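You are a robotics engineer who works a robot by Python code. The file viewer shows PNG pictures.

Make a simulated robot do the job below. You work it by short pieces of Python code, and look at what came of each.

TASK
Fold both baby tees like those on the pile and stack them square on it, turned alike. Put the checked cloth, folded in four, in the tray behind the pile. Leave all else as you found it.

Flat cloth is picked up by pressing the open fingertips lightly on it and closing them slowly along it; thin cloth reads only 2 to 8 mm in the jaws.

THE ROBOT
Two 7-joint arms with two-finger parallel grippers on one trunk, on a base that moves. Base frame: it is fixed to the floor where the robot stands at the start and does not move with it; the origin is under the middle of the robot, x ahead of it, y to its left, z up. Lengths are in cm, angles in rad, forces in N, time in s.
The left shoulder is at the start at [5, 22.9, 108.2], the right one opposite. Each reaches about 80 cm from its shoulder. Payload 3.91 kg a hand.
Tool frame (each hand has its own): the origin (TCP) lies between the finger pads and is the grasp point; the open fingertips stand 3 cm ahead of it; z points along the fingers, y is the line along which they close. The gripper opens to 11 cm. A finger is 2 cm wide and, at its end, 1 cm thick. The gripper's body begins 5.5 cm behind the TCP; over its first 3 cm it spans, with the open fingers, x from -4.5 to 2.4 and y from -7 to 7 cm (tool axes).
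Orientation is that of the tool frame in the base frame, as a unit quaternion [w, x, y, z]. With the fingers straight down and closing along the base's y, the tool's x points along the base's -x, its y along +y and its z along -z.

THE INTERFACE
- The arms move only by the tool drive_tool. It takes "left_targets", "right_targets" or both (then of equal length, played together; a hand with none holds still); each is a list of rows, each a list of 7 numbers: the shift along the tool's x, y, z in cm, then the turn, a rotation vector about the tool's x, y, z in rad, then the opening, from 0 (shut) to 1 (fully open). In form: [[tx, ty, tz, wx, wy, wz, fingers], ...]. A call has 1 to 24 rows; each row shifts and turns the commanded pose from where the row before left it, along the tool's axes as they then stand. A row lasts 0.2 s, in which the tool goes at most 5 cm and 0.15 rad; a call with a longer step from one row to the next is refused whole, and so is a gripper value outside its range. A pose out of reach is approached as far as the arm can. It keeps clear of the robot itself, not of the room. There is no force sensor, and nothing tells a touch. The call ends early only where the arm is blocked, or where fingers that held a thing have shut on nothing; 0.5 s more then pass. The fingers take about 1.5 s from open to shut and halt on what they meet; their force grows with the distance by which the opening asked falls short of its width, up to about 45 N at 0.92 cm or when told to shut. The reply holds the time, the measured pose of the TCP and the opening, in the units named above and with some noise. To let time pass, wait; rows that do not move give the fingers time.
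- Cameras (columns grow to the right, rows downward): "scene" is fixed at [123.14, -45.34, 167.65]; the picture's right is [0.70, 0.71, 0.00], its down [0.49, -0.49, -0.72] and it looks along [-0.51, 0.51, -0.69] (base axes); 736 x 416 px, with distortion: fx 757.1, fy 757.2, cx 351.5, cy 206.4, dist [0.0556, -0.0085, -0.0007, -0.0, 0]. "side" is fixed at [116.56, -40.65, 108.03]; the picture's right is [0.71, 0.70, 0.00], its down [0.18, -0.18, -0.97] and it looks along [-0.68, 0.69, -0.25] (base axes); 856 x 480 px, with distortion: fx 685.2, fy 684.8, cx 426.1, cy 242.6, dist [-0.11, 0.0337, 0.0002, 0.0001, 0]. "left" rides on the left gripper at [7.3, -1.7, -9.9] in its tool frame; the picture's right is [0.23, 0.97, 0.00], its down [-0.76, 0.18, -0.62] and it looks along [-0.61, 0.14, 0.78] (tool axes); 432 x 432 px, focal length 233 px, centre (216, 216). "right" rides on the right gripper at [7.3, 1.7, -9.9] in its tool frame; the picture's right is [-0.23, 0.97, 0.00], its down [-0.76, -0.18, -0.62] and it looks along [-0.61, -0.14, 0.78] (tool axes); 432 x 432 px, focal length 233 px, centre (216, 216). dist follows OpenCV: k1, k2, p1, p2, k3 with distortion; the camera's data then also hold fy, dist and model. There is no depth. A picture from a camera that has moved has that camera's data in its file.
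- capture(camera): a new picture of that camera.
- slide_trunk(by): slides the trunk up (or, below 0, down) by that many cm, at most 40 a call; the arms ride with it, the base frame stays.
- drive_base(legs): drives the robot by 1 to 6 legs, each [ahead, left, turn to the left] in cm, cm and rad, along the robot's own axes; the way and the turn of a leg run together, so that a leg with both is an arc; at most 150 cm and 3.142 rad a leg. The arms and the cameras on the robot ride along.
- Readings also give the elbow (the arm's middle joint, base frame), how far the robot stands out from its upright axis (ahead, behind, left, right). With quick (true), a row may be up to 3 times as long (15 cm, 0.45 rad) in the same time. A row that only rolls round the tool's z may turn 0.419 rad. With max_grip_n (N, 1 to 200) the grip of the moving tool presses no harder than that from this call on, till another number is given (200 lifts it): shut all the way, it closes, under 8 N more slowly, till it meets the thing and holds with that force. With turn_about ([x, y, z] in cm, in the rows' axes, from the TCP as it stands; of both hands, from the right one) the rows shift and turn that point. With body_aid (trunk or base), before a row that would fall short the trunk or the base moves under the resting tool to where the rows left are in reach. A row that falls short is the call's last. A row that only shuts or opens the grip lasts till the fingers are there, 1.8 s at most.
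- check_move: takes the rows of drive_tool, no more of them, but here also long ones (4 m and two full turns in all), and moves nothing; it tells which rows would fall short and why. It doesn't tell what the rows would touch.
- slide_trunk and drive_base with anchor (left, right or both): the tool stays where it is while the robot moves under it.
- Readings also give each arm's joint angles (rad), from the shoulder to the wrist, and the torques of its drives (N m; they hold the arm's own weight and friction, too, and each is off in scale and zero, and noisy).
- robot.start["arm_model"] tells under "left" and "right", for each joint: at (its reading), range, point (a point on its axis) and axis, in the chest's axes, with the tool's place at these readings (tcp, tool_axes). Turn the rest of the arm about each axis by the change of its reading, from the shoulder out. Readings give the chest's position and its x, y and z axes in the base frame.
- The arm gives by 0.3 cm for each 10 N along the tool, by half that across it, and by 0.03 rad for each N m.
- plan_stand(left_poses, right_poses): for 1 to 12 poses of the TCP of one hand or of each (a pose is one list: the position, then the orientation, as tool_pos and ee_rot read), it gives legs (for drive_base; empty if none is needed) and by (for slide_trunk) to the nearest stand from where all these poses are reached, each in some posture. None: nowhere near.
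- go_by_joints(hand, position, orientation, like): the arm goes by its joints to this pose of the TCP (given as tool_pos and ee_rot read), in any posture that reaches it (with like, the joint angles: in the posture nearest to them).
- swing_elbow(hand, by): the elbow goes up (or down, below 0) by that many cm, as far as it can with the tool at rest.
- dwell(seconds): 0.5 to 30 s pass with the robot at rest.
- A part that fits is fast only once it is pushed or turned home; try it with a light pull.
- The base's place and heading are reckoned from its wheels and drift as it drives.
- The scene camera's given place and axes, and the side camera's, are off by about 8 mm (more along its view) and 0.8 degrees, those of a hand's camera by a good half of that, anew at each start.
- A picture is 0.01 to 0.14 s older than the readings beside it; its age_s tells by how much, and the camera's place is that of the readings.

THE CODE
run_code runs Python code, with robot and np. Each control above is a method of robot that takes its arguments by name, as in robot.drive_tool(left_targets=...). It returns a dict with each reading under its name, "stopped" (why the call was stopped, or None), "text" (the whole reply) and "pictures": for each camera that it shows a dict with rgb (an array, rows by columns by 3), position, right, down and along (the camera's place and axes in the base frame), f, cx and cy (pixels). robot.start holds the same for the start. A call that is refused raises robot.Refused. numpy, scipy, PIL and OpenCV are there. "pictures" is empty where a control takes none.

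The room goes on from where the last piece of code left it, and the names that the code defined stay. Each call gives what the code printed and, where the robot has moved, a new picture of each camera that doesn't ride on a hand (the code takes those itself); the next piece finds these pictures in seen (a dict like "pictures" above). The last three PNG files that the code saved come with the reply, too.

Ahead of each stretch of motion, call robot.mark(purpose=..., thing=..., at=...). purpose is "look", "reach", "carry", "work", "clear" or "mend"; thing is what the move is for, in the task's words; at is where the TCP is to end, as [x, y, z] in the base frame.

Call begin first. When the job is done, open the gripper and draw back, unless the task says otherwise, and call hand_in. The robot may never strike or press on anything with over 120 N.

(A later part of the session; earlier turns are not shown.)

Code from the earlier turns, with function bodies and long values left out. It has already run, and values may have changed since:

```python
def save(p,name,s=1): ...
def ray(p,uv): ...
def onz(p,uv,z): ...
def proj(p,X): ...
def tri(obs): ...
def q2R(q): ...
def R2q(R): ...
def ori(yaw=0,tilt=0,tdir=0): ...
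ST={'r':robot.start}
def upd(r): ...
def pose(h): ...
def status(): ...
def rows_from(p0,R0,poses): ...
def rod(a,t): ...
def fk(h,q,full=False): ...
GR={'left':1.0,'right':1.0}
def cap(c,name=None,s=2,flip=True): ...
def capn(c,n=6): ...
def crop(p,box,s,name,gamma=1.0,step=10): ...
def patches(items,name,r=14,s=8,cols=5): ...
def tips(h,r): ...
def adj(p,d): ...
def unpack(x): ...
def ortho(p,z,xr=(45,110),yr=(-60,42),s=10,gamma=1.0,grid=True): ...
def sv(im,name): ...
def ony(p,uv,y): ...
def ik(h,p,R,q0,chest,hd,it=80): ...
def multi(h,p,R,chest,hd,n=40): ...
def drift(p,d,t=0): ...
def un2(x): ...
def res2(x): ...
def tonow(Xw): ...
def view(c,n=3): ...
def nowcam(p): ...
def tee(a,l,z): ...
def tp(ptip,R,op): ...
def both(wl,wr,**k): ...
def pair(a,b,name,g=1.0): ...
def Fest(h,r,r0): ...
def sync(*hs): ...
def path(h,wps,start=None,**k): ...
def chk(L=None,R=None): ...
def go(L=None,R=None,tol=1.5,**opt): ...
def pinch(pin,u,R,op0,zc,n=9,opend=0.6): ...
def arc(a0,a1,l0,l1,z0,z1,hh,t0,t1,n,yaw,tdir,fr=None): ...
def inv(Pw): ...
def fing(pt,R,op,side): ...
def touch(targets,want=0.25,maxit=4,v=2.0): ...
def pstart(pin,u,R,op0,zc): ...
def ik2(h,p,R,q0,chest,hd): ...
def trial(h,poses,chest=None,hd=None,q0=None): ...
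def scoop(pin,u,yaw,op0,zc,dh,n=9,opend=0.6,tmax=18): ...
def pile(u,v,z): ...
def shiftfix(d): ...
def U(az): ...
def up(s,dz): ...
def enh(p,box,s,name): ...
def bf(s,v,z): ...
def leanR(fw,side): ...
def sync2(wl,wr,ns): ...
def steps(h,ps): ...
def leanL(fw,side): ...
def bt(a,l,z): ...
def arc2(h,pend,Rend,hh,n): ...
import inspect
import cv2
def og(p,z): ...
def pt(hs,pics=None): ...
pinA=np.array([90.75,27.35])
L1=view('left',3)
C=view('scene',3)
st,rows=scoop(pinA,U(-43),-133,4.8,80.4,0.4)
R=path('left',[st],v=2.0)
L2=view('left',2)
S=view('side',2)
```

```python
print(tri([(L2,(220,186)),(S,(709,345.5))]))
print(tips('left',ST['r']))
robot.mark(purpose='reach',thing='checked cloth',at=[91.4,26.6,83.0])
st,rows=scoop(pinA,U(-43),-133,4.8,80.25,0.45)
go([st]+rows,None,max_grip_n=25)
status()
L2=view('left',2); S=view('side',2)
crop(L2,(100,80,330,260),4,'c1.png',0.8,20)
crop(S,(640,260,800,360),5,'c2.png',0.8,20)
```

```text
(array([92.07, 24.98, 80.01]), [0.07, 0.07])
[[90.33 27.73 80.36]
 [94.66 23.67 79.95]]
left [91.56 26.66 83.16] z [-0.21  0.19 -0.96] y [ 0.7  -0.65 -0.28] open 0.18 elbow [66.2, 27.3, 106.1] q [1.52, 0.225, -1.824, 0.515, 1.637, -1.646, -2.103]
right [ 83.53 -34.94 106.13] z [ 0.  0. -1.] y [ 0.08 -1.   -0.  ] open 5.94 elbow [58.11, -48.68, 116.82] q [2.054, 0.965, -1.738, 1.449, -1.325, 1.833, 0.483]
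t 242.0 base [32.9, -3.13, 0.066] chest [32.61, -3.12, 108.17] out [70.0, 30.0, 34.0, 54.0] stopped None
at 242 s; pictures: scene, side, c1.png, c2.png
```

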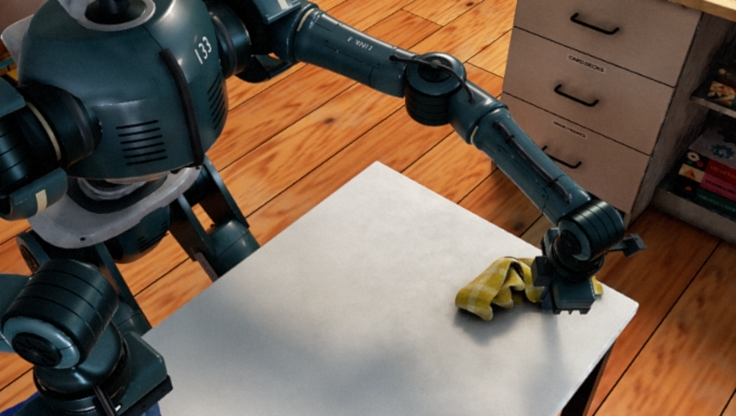

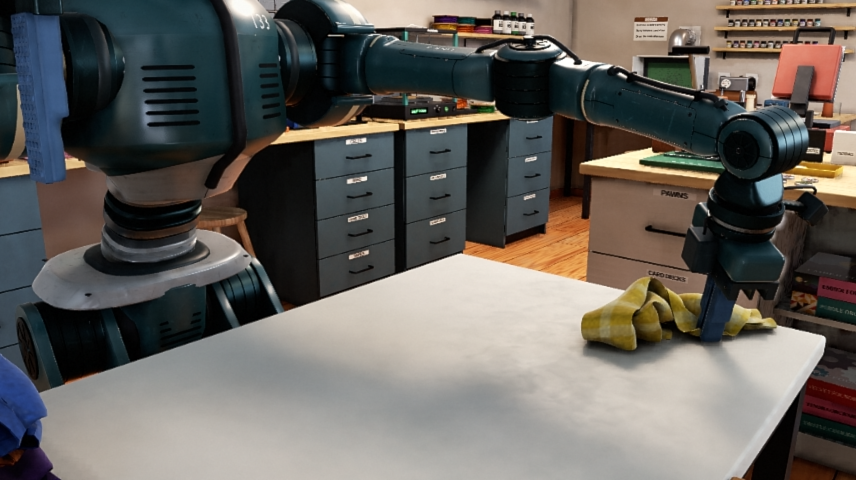

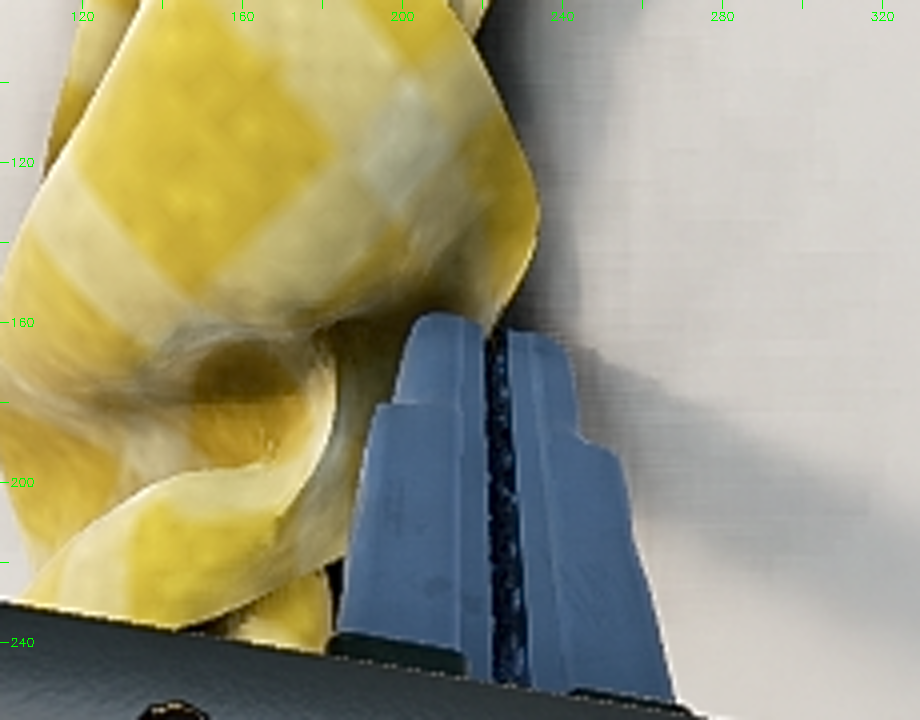

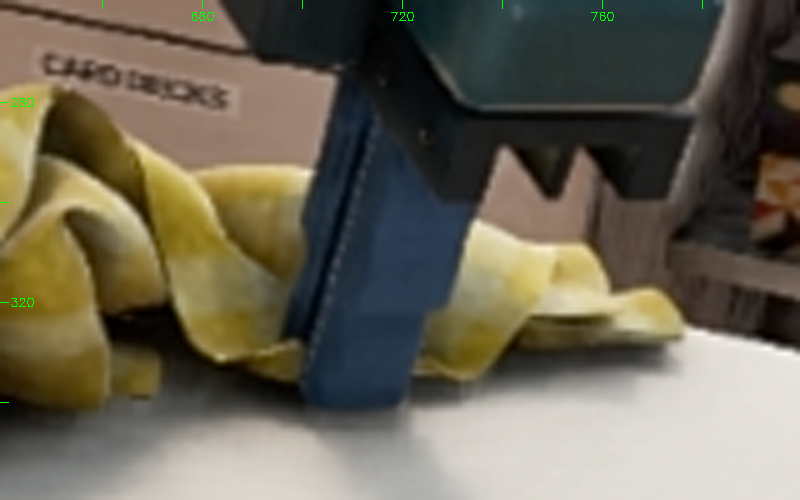

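```python
pe=tp(np.array([79,11,121.]),ori(-133,25,-43),0)
robot.mark(purpose='work',thing='checked cloth',at=[round(float(x),1) for x in pe[0]])
w=[tp(np.array([89.5,26.5,88.]),ori(-133,6,137),0),tp(np.array([85,21,105.]),ori(-133,10,-43),0),pe]
R=path('left',w,v=3.5,w=0.1)
t=chk(R,None); print(len(R),t[:300])
if 'every row' in t: go(R,None)
status()
S=view('side',3); C=view('scene',3)
sv(view('left',2)['rgb'],'l.png')
```

```text
15 every row is in reach
left [ 78.16  11.78 123.71] z [ 0.31 -0.29 -0.91] y [ 0.67 -0.62  0.42] open 0.18 elbow [56.89, 36.79, 124.11] q [2.182, 0.574, -1.374, 1.419, 1.974, -1.707, -1.377]
right [ 83.55 -34.93 106.13] z [ 0.  0. -1.] y [ 0.08 -1.    0.  ] open 5.94 elbow [58.08, -48.71, 116.89] q [2.054, 0.965, -1.738, 1.45, -1.326, 1.831, 0.483]
t 245.5 base [32.91, -3.14, 0.066] chest [32.64, -3.12, 108.27] out [59.0, 30.0, 45.0, 54.0] stopped None
at 247 s; pictures: scene, side, l.png
```

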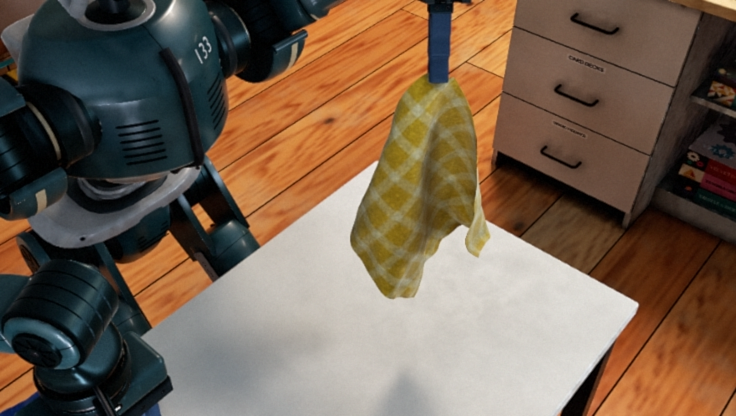

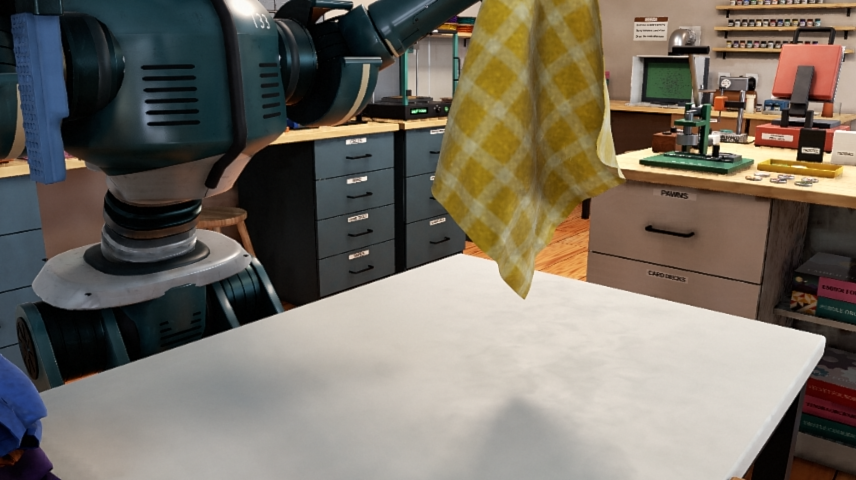

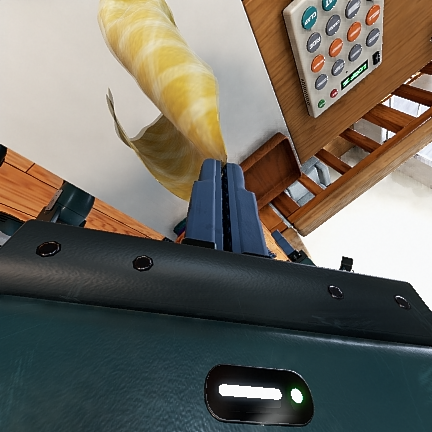

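```python
S=view('side',4); C=view('scene',4); L3=view('left',3)
crop(C,(335,60,505,310),4,'c1.png',0.8,20)
crop(S,(410,0,650,310),3,'c2.png',0.8,20)
crop(L3,(80,0,260,220),4,'c3.png',0.8,20)
```

```text
at 250 s; pictures: c1.png, c2.png, c3.png
```

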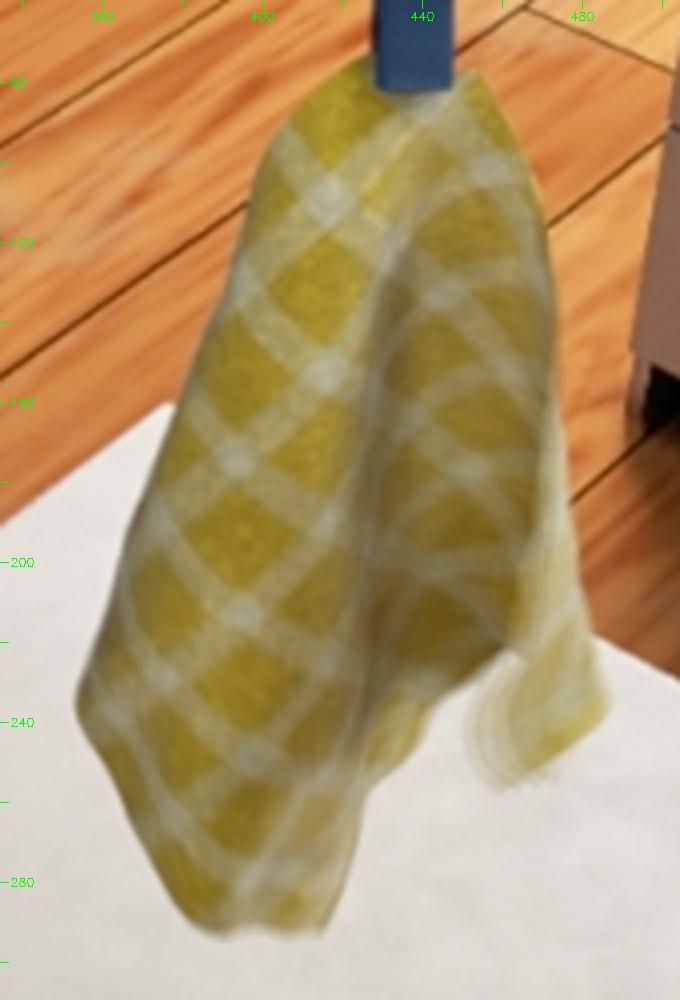

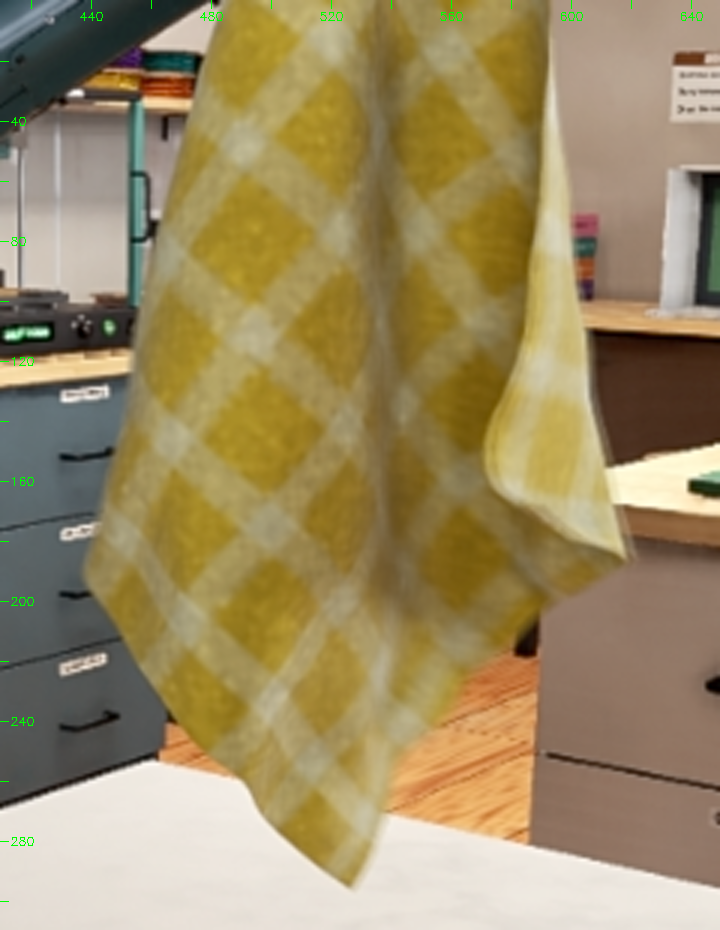

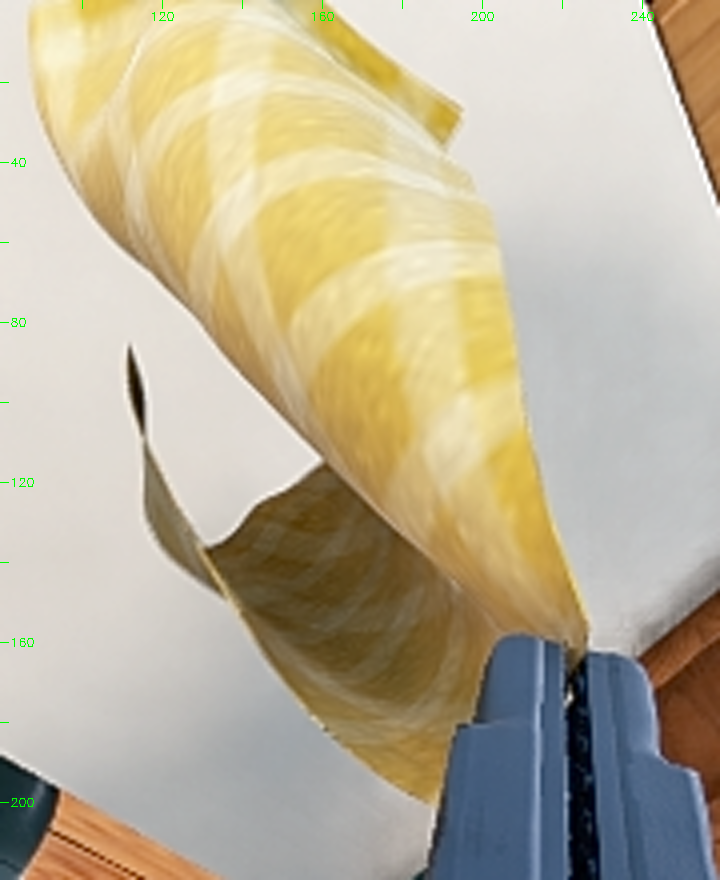

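```python
S=view('side',1); C=view('scene',1); L3=view('left',1)
crop(C,(335,160,505,310),4,'c1.png',0.8,20)
crop(S,(410,100,650,310),3,'c2.png',0.8,20)
crop(L3,(80,0,260,220),4,'c3.png',0.8,20)
print(tri([(S,(527,295)),(C,(414,292))]))
print(tri([(S,(438,192)),(C,(354,236))]))
print(tri([(S,(575,160)),(C,(460,256)),(L3,(195,26))]))
print(tri([(S,(619,185)),(C,(486,236))]))
for z in (93,95,97,99): print(z,onz(L3,(112,86),z),onz(L3,(116,128),z),onz(L3,(135,148),z),onz(L3,(131,136),z))
```

```text
(array([78.72, 11.12, 85.68]), [0.16, 0.16])
(array([71.83,  5.76, 95.74]), [0.03, 0.03])
(array([85.79, 10.87, 99.34]), [1.73, 0.6, 1.99])
(array([84.56, 17.58, 96.58]), [0.03, 0.03])
93 [[74.83 11.27 93.  ]] [[71.05  6.68 93.  ]] [[70.97  2.33 93.  ]] [[71.9  4.3 93. ]]
95 [[75.02 11.77 95.  ]] [[71.43  7.42 95.  ]] [[71.36  3.28 95.  ]] [[72.24  5.16 95.  ]]
97 [[75.2  12.27 97.  ]] [[71.8   8.15 97.  ]] [[71.74  4.24 97.  ]] [[72.57  6.01 97.  ]]
99 [[75.39 12.76 99.  ]] [[72.18  8.88 99.  ]] [[72.12  5.19 99.  ]] [[72.91  6.87 99.  ]]
at 253 s; pictures: c1.png, c2.png, c3.png
```

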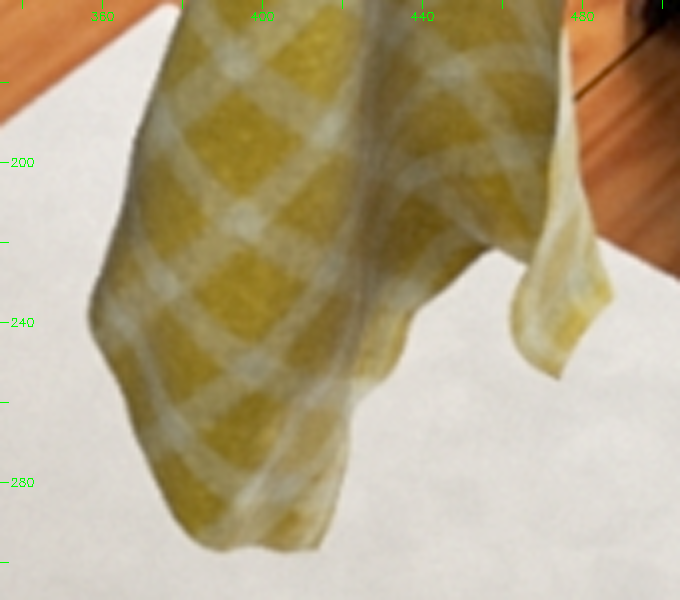

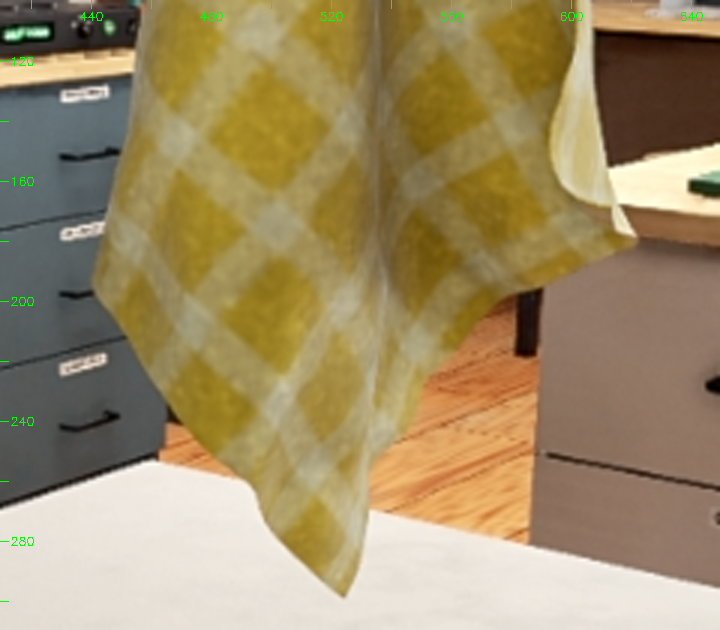

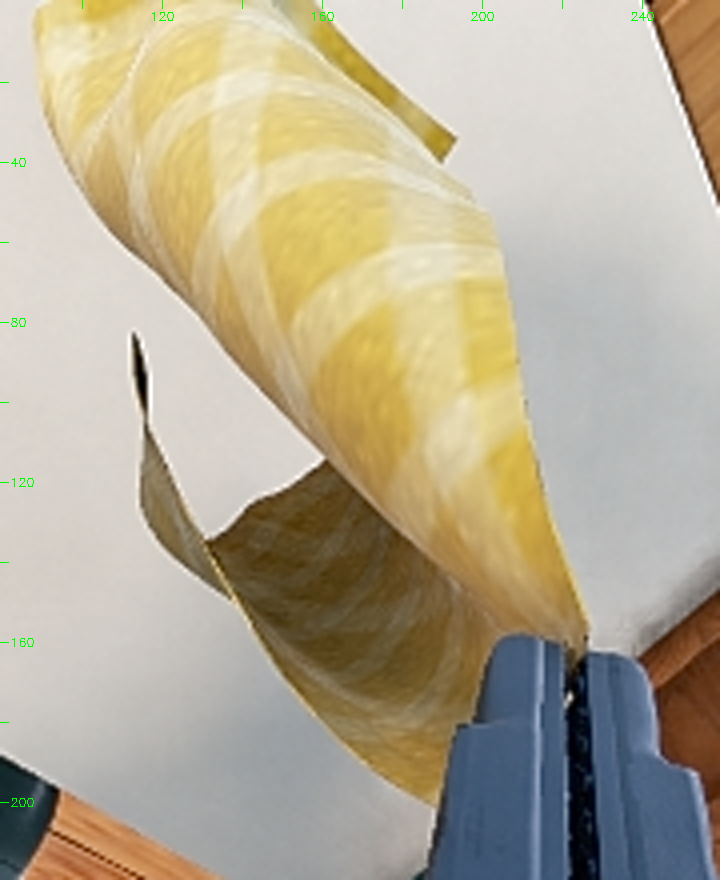

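```python
from PIL import Image
ser=[]
for i in range(5):
    ser.append((view('side',1),view('scene',1),view('left',1)))
def cut(p,box,s): 
    a=p['rgb'][box[1]:box[3],box[0]:box[2]]
    return cv2.resize(a,None,fx=s,fy=s,interpolation=cv2.INTER_CUBIC)
r1=np.hstack([cut(s[0],(570,110,640,200),3) for s in ser])
r2=np.hstack([cut(s[1],(435,190,505,280),3) for s in ser])
r3=np.hstack([cut(s[2],(145,0,215,70),3) for s in ser])
sv(np.vstack([r1,r2,r3]),'c1.png')
status()
```

```text
left [ 78.16  11.78 123.71] z [ 0.31 -0.29 -0.91] y [ 0.67 -0.62  0.42] open 0.18 elbow [56.89, 36.79, 124.11] q [2.182, 0.574, -1.374, 1.419, 1.974, -1.707, -1.377]
right [ 83.55 -34.93 106.13] z [ 0.  0. -1.] y [ 0.08 -1.    0.  ] open 5.94 elbow [58.08, -48.71, 116.89] q [2.054, 0.965, -1.738, 1.45, -1.326, 1.831, 0.483]
t 245.5 base [32.91, -3.14, 0.066] chest [32.64, -3.12, 108.27] out [59.0, 30.0, 45.0, 54.0] stopped None
at 254 s; pictures: c1.png
```

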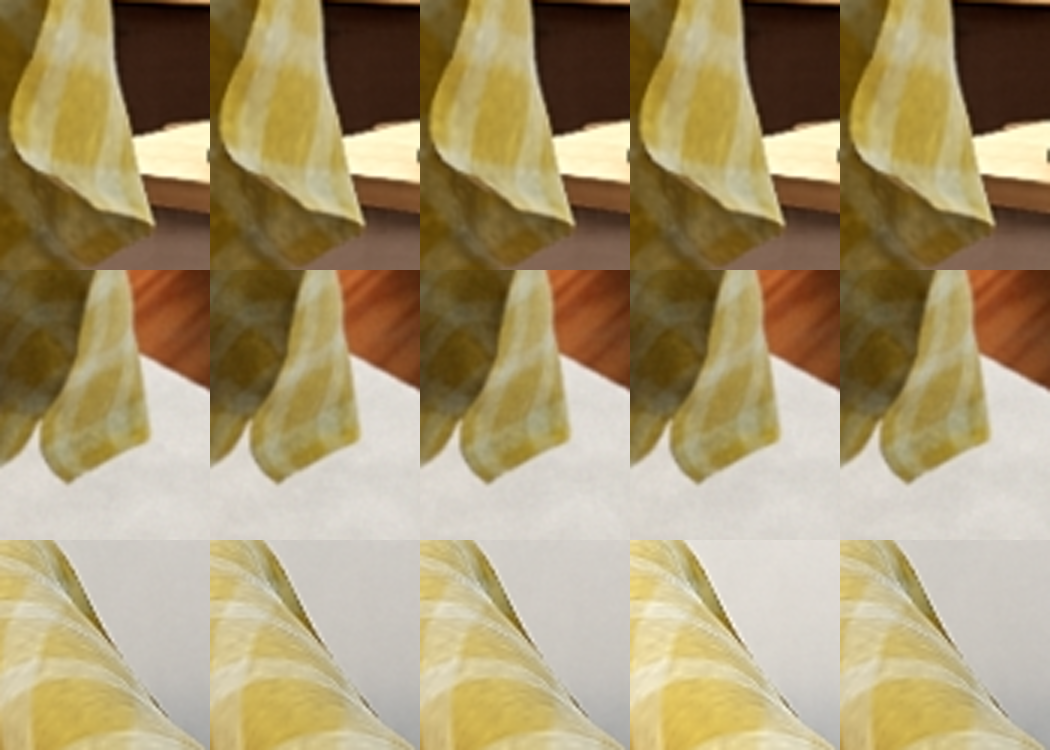

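```python
S=view('side',4); C=view('scene',4); L3=view('left',3)
crop(C,(425,170,505,270),8,'c1.png',0.8,10)
crop(S,(550,90,650,210),7,'c2.png',0.8,10)
for n,a,b in [('tip',(458,251),(587,168)),('fold',(485,236),(621,185)),('bulge',(448.5,236),(573.5,153)),('edge up',(466,200),(586,118)),('bot',(414,292),(527,295))]:
    print(n,tri([(C,a),(S,b)]))
sv(ortho(L3,98,(65,95),(-3,27),25,0.8),'o1.png')
```

```text
tip (array([85.04, 10.9 , 98.96]), [0.01, 0.01])
fold (array([84.62, 17.53, 96.61]), [0.13, 0.13])
bulge (array([ 83.25,  11.21, 100.08]), [0.1, 0.1])
edge up (array([ 82.07,  15.28, 102.89]), [0.13, 0.13])
bot (array([78.72, 11.12, 85.68]), [0.16, 0.16])
at 254 s; pictures: c1.png, c2.png, o1.png
```

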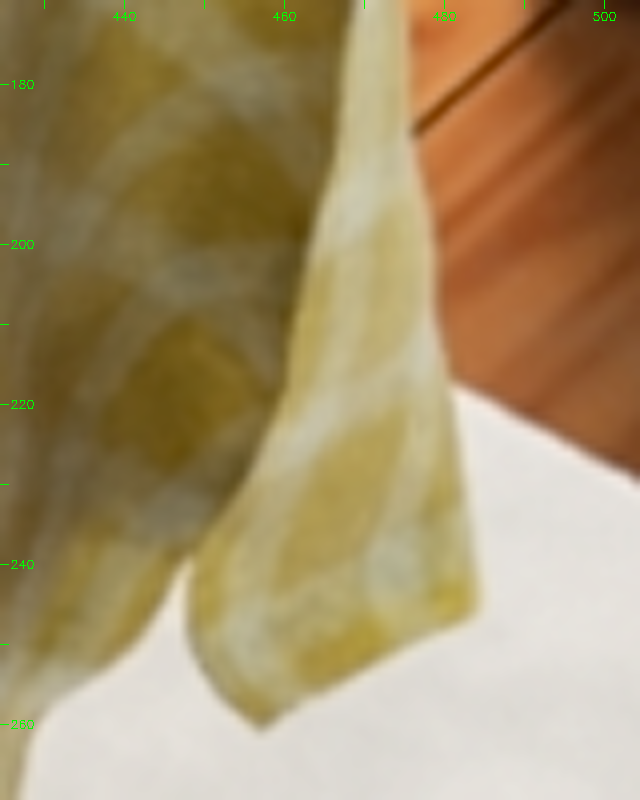

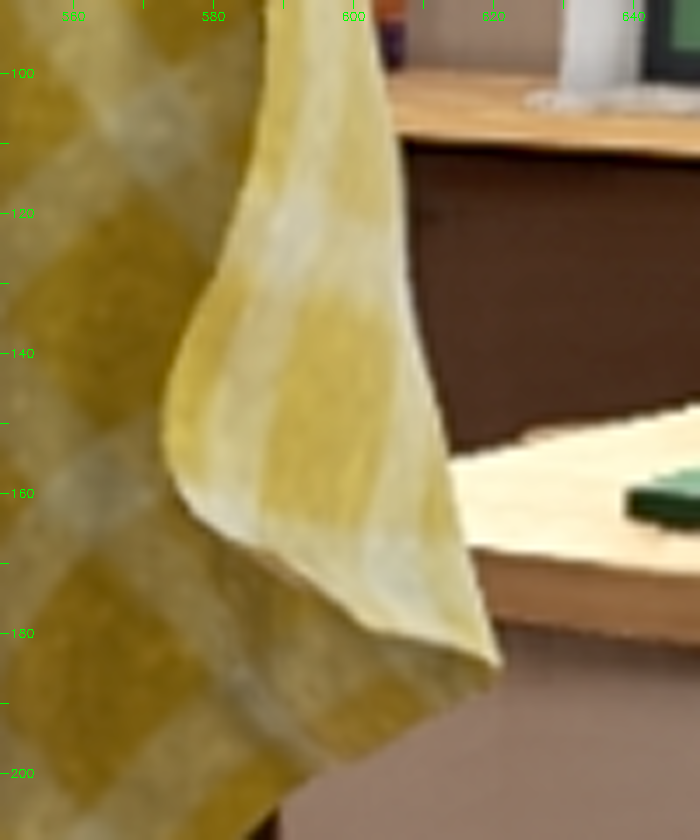

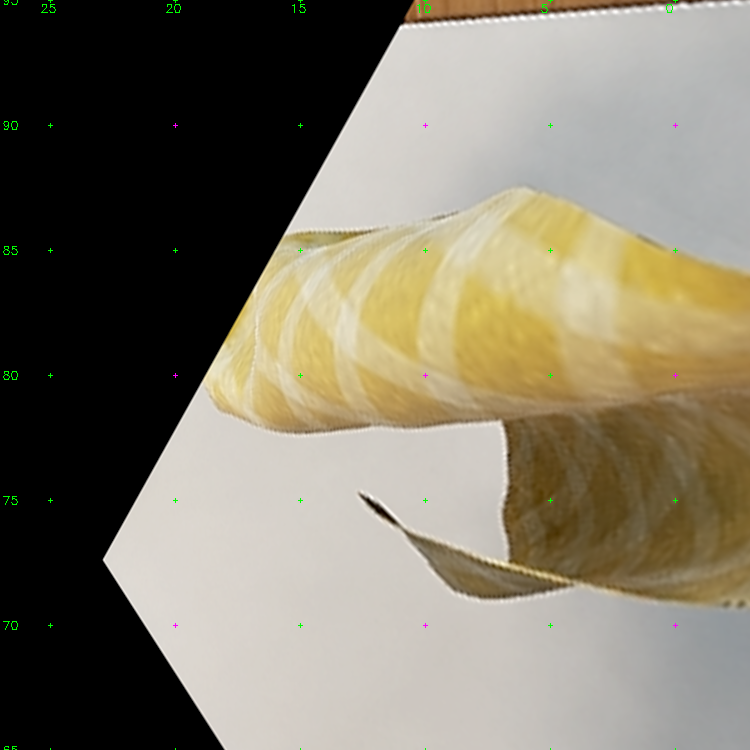

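```python
for n,a,b in [('tip',(457,260.5),(587,168.5)),('fold',(484.5,245),(621,185)),('bulge',(447.7,246),(573,151)),('e1',(458,226),(582,126)),('cross',(474,241),(607,171)),('cross2',(463,222),(592,123))]:
    print(n,tri([(C,a),(S,b)]))
from scipy.spatial.transform import Rotation as Rot
def frame(z,x):
    z=np.array(z,float); z/=np.linalg.norm(z); x=np.array(x,float); x-=z*(x@z); x/=np.linalg.norm(x)
    return Rot.from_matrix(np.c_[x,np.cross(z,x),z])
print(np.round(ori(-90,80,90).as_matrix(),2))
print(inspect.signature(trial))
```

```text
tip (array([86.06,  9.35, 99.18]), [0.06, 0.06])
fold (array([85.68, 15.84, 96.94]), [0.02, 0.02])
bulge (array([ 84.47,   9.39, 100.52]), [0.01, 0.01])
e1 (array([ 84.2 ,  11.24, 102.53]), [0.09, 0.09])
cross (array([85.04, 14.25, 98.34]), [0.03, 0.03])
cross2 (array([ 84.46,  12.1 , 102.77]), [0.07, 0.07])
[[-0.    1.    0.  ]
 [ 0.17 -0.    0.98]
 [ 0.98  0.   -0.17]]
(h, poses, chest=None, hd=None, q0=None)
at 254 s; pictures: none, as the robot has not moved
```

```python
AZ=101
Rg=frame([np.cos(np.radians(AZ)),np.sin(np.radians(AZ)),-0.08],[0,0,1])
G=np.array([84.9,12.2,99.9]); zg=Rg.apply([0,0,1])
robot.mark(purpose='reach',thing='checked cloth',at=[round(float(x),1) for x in tp(G,Rg,6)[0]])
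w=[tp(G-zg*13+np.array([0,0,0.5]),Rg,6),tp(G-zg*6.5,Rg,6)]
R=path('right',w,v=3.5,w=0.135)
t=chk(None,R); print(len(R),t[:400])
print(trial('right',R[::4]+[R[-1]]))
for p in R[::3]: print(np.round(p[0],1),np.round(p[0]-19*p[1].apply([0,0,1]),1))
```

```text
19 every row is in reach
right [ 83.6 -34.  106. ] err 0.0 margin 0.25 [ 2.09  0.97 -1.79  1.48 -1.28  1.76  0.46] elb [ 58. -49. 117.]
right [ 84.7 -26.1 104.9] err 0.0 margin 0.57 [ 1.84  1.04 -1.5   1.63 -1.23  1.44  0.24] elb [ 58. -50. 113.]
right [ 85.8 -18.3 103.8] err 0.0 margin 0.85 [ 1.55  1.01 -1.29  1.67 -1.08  1.12 -0.16] elb [ 59. -50. 108.]
right [ 86.9 -10.5 102.7] err 0.0 margin 0.99 [ 1.29  0.82 -1.12  1.52 -0.82  0.99 -0.76] elb [ 62. -46. 103.]
right [ 87.6  -2.  101.4] err 0.0 margin 0.86 [ 1.17  0.48 -1.01  1.2  -0.64  1.15 -1.33] elb [ 66. -37.  98.]
right [ 86.7   2.9 100.7] err 0.0 margin 0.80 [ 1.17  0.4  -1.05  1.21 -0.67  1.06 -1.32] elb [ 67. -34.  98.]
None
[ 83.6 -34.  106. ] [ 83.  -34.7 124.9]
[ 84.5 -28.1 105.1] [ 81.2 -33.9 122.9]
[ 85.3 -22.2 104.3] [ 81.1 -33.  119.3]
[ 86.1 -16.3 103.5] [ 82.7 -31.4 114.6]
[ 86.9 -10.5 102.7] [ 86.  -28.2 109.3]
[ 87.8  -4.6 101.8] [ 90.5 -23.2 104.1]
[ 86.7   2.9 100.7] [ 90.3 -15.7 102.2]
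at 254 s; pictures: scene, side
```

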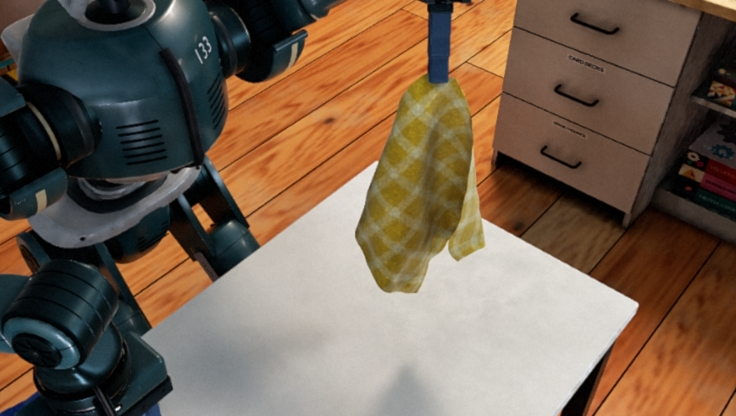

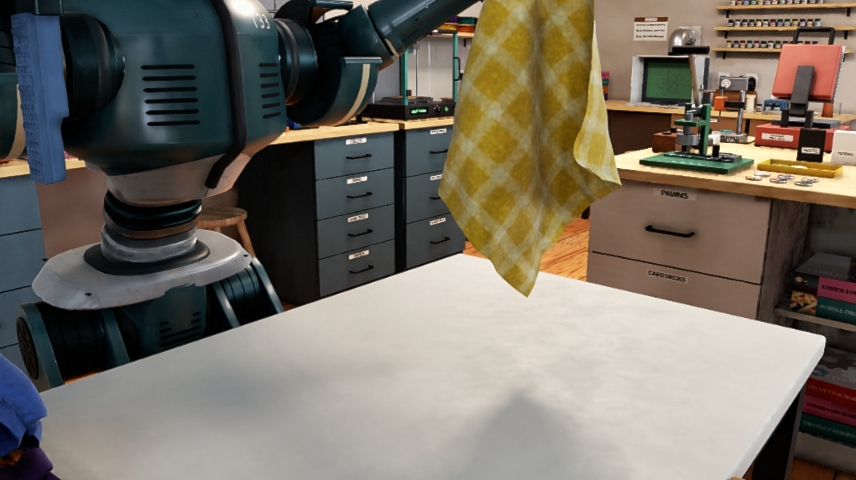

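```python
Rg=frame([np.cos(np.radians(AZ)),np.sin(np.radians(AZ)),-0.38],[0,0,1]); zg=Rg.apply([0,0,1])
G=np.array([84.9,12.3,99.5])
robot.mark(purpose='reach',thing='checked cloth',at=[round(float(x),1) for x in tp(G,Rg,6)[0]])
w=[tp(G-zg*12,Rg,6),tp(G-zg*6.5,Rg,6)]
R=path('right',w,v=3.5,w=0.135)
t=chk(None,R); print(len(R),t[:400])
trial('right',R[::4]+[R[-1]])
go(None,R[:12])
status()
```

```text
18 every row is in reach
right [ 83.6 -33.8 106.1] err 0.0 margin 0.24 [ 2.09  0.96 -1.8   1.47 -1.28  1.76  0.46] elb [ 58. -49. 118.]
right [ 84.7 -25.1 105.7] err 0.0 margin 0.51 [ 1.9   0.98 -1.55  1.6  -1.22  1.5   0.22] elb [ 59. -49. 114.]
right [ 85.7 -16.4 105.4] err 0.0 margin 0.77 [ 1.68  0.91 -1.37  1.6  -1.11  1.24 -0.15] elb [ 61. -47. 111.]
right [ 86.8  -7.7 105.1] err 0.0 margin 0.89 [ 1.49  0.71 -1.23  1.46 -0.93  1.12 -0.68] elb [ 65. -43. 107.]
right [ 86.9   2.  103.5] err 0.0 margin 0.83 [ 1.39  0.43 -1.17  1.23 -0.82  1.12 -1.09] elb [ 68. -35. 104.]
right [ 86.6   3.6 102.9] err 0.0 margin 0.80 [ 1.38  0.4  -1.19  1.23 -0.83  1.09 -1.09] elb [ 69. -34. 104.]
left [ 78.13  11.83 123.71] z [ 0.31 -0.29 -0.91] y [ 0.67 -0.62  0.42] open 0.18 elbow [56.81, 36.89, 124.1] q [2.18, 0.578, -1.374, 1.421, 1.974, -1.707, -1.377]
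right [ 86.41  -9.83 105.14] z [ 0.05  0.82 -0.58] y [ 0.96 -0.19 -0.2 ] open 5.94 elbow [63.69, -44.72, 109.0] q [1.581, 0.798, -1.339, 1.522, -0.923, 1.093, -0.559]
t 257.9 base [32.91, -3.14, 0.066] chest [32.64, -3.12, 108.32] out [59.0, 30.0, 45.0, 51.0] stopped None
at 258 s; pictures: scene, side
```

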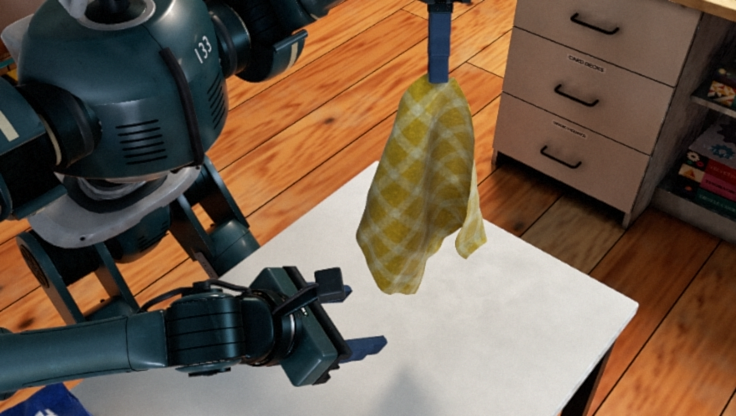

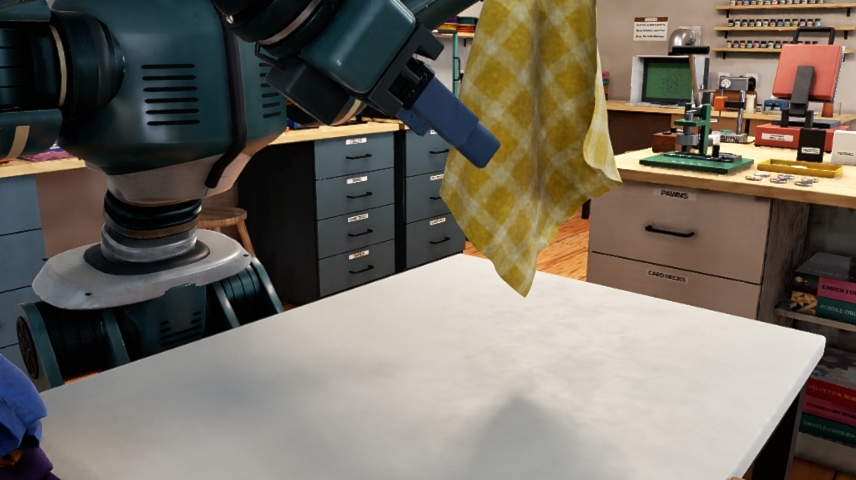

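```python
go(None,R[12:])
status()
S=view('side',1); C=view('scene',1); R1=view('right',1)
crop(C,(405,190,505,300),7,'c1.png',0.8,10)
crop(S,(520,90,650,210),6,'c2.png',0.8,10)
crop(R1,(110,60,330,260),4,'c3.png',0.8,20)
```

```text
left [ 78.14  11.83 123.71] z [ 0.31 -0.29 -0.91] y [ 0.67 -0.62  0.42] open 0.18 elbow [56.81, 36.89, 124.1] q [2.18, 0.578, -1.374, 1.424, 1.974, -1.707, -1.377]
right [ 86.39   3.68 102.9 ] z [-0.18  0.92 -0.36] y [ 0.98  0.19 -0.  ] open 5.94 elbow [68.69, -34.39, 103.89] q [1.395, 0.417, -1.22, 1.243, -0.805, 1.072, -1.093]
t 259.8 base [32.91, -3.14, 0.066] chest [32.64, -3.11, 108.35] out [61.0, 30.0, 45.0, 41.0] stopped None
at 260 s; pictures: scene, side, c1.png, c2.png, c3.png
```

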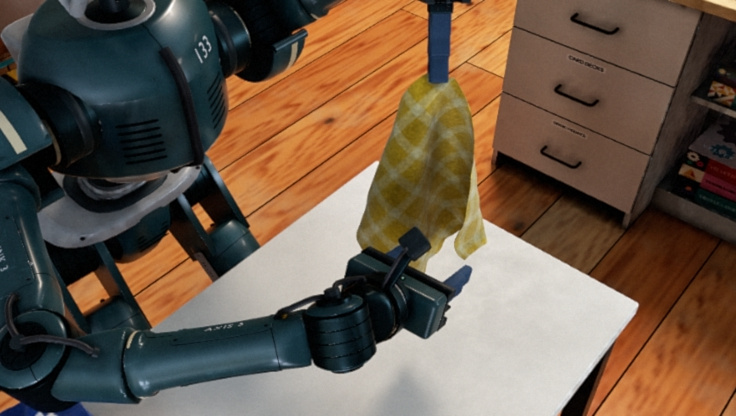

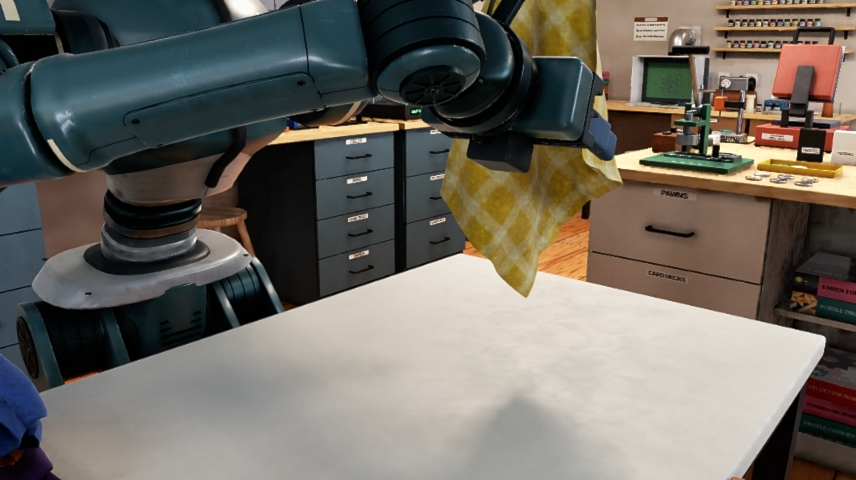

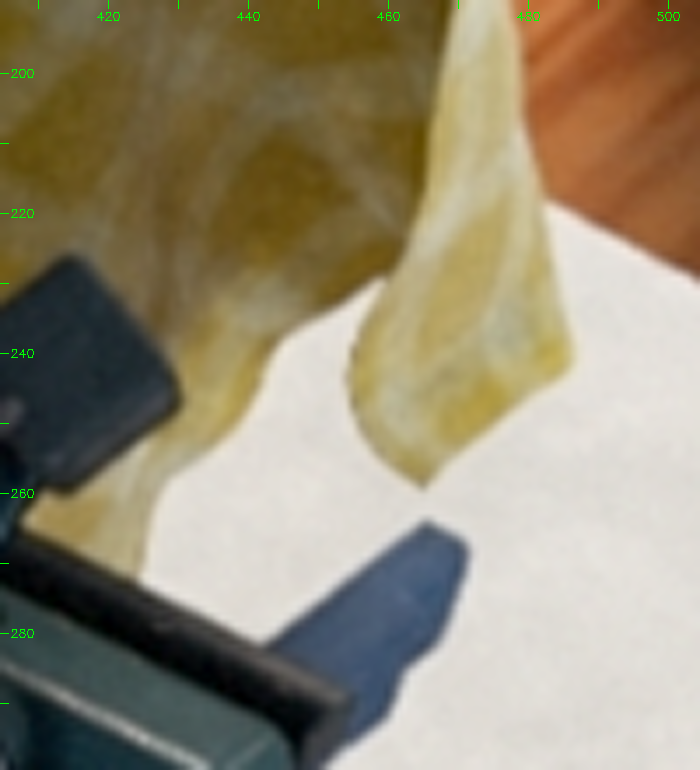

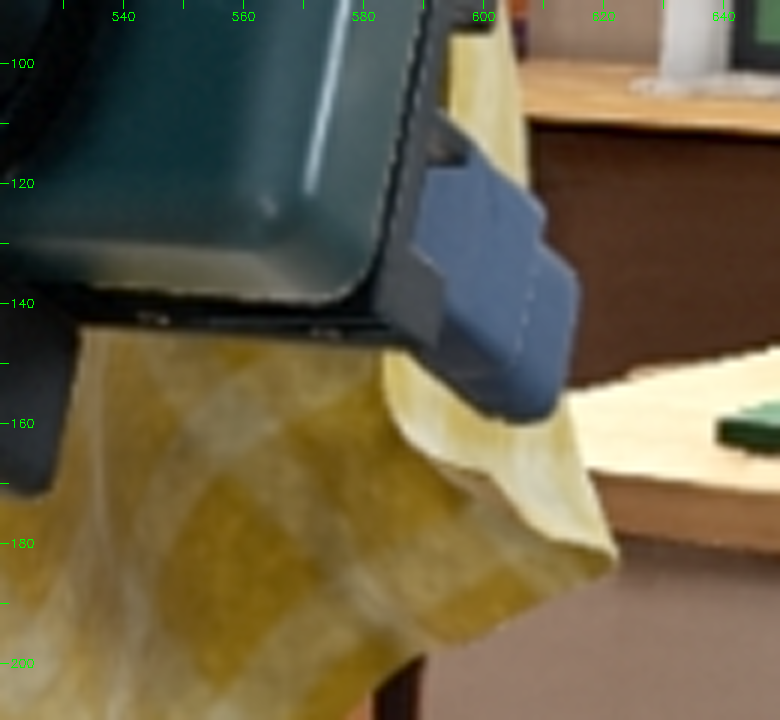

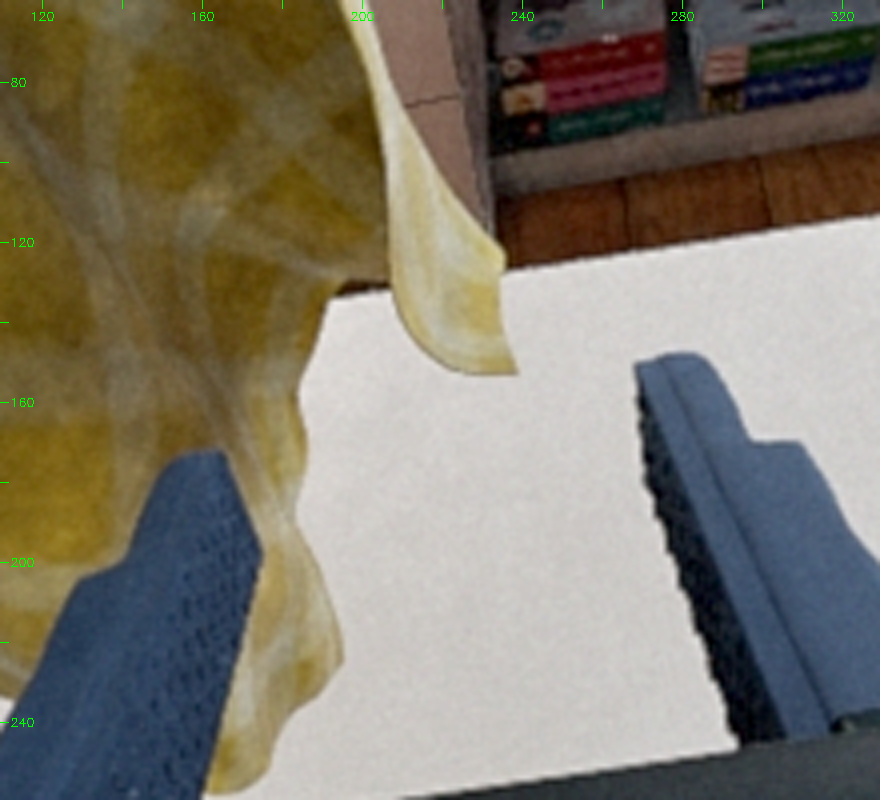

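```python
tipF,e=tri([(C,(465,259)),(S,(601,168)),(R1,(238.5,153))]); print(tipF,e)
print(tri([(C,(454.5,244)),(S,(583.5,151)),(R1,(208,131))]), tri([(C,(486,241)),(S,(622,182)),(R1,(235.5,123))]))
G=np.array([85.5,tipF[1]+2.9,tipF[2]-0.05])
R=path('right',[tp(G,Rg,4.5)],v=2.2)
R+= [tp(G,Rg,o) for o in (3.2,1.9,0.7,0,0)]
t=chk(None,R); print(len(R),t[:200])
go(None,R,max_grip_n=25)
status()
S=view('side',1); C=view('scene',1); R1=view('right',1)
crop(C,(405,190,505,300),7,'c1.png',0.8,10)
crop(R1,(110,60,330,260),4,'c3.png',0.8,20)
```

```text
[86.48 10.63 99.14] [0.25, 0.08, 0.24]
(array([ 84.46,  11.01, 100.53]), [0.62, 0.15, 0.73]) (array([85.39, 16.57, 97.16]), [0.16, 0.06, 0.21])
10 every row is in reach
left [ 78.15  11.83 123.68] z [ 0.31 -0.29 -0.91] y [ 0.67 -0.62  0.42] open 0.18 elbow [56.81, 36.89, 124.1] q [2.18, 0.578, -1.374, 1.422, 1.974, -1.707, -1.377]
right [ 85.94  10.82 100.2 ] z [-0.18  0.92 -0.36] y [ 0.98  0.19 -0.  ] open 0.99 elbow [69.7, -29.0, 103.27] q [1.386, 0.243, -1.281, 1.133, -0.827, 0.974, -1.114]
t 263.5 base [32.91, -3.14, 0.066] chest [32.64, -3.11, 108.32] out [61.0, 30.0, 45.0, 36.0] stopped None
at 264 s; pictures: scene, side, c1.png, c3.png
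```

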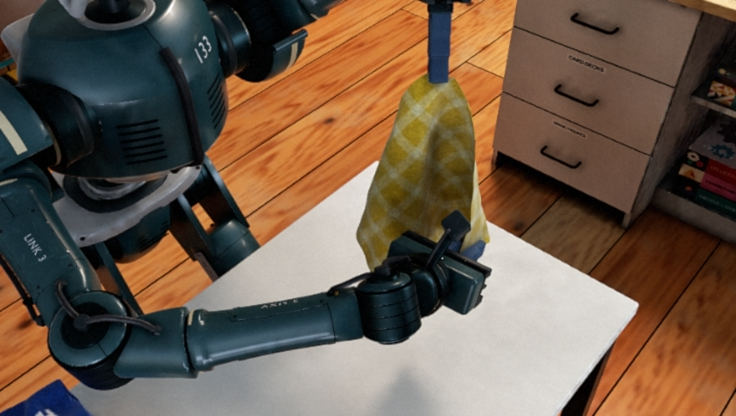

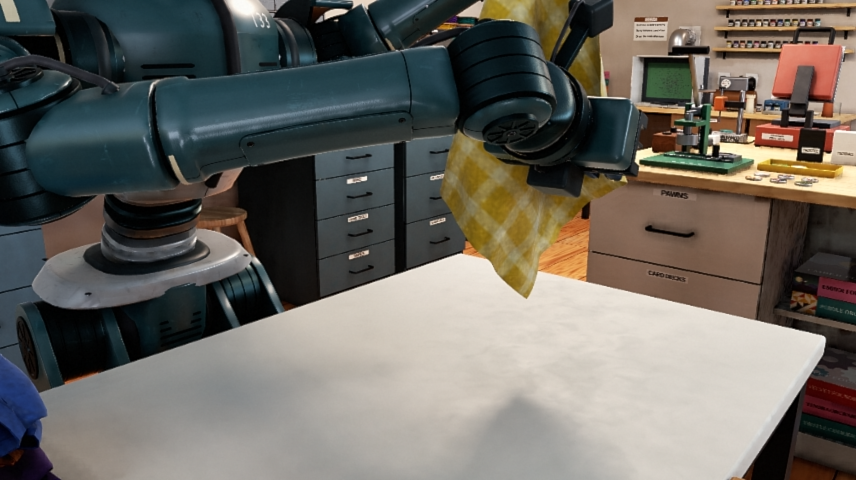

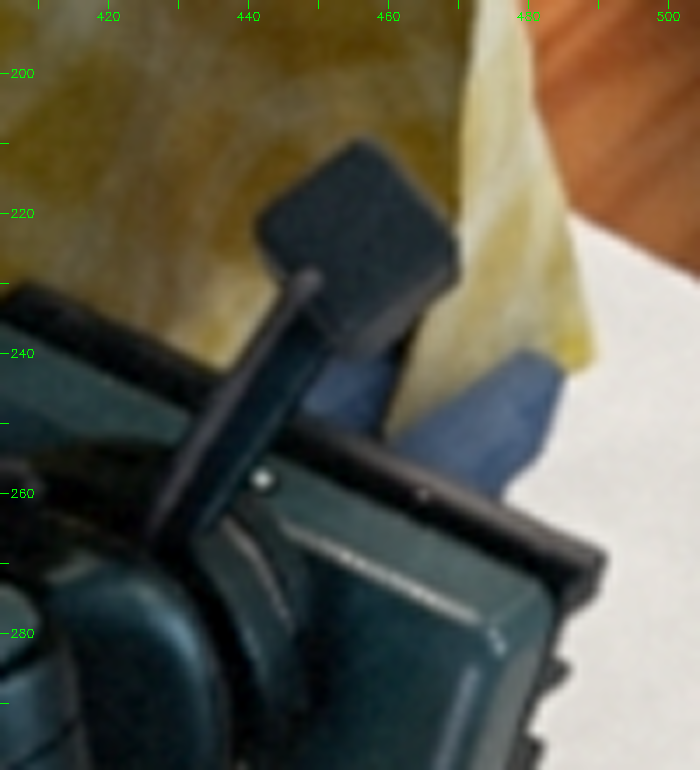

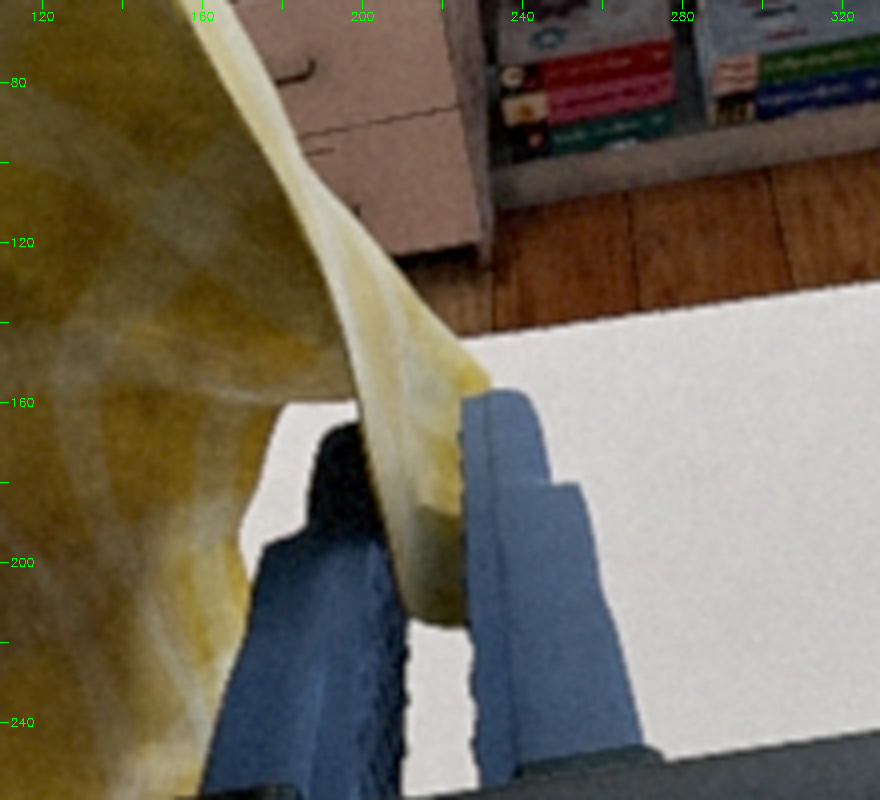

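```python
print(GR)
upd(robot.dwell(seconds=0.6))
status()
R1=view('right',1)
crop(R1,(110,60,330,260),4,'c3.png',0.8,20)
```

```text
{'left': 0.0, 'right': 0.0}
left [ 78.15  11.83 123.68] z [ 0.31 -0.29 -0.91] y [ 0.67 -0.62  0.42] open 0.18 elbow [56.81, 36.89, 124.1] q [2.18, 0.578, -1.374, 1.422, 1.974, -1.707, -1.377]
right [ 85.95  10.82 100.2 ] z [-0.18  0.92 -0.36] y [ 0.98  0.19 -0.  ] open 0.99 elbow [69.7, -29.0, 103.27] q [1.386, 0.243, -1.281, 1.133, -0.827, 0.974, -1.114]
t 264.3 base [32.91, -3.14, 0.066] chest [32.64, -3.11, 108.32] out [61.0, 30.0, 45.0, 36.0] stopped None
at 264 s; pictures: scene, side, c3.png
```

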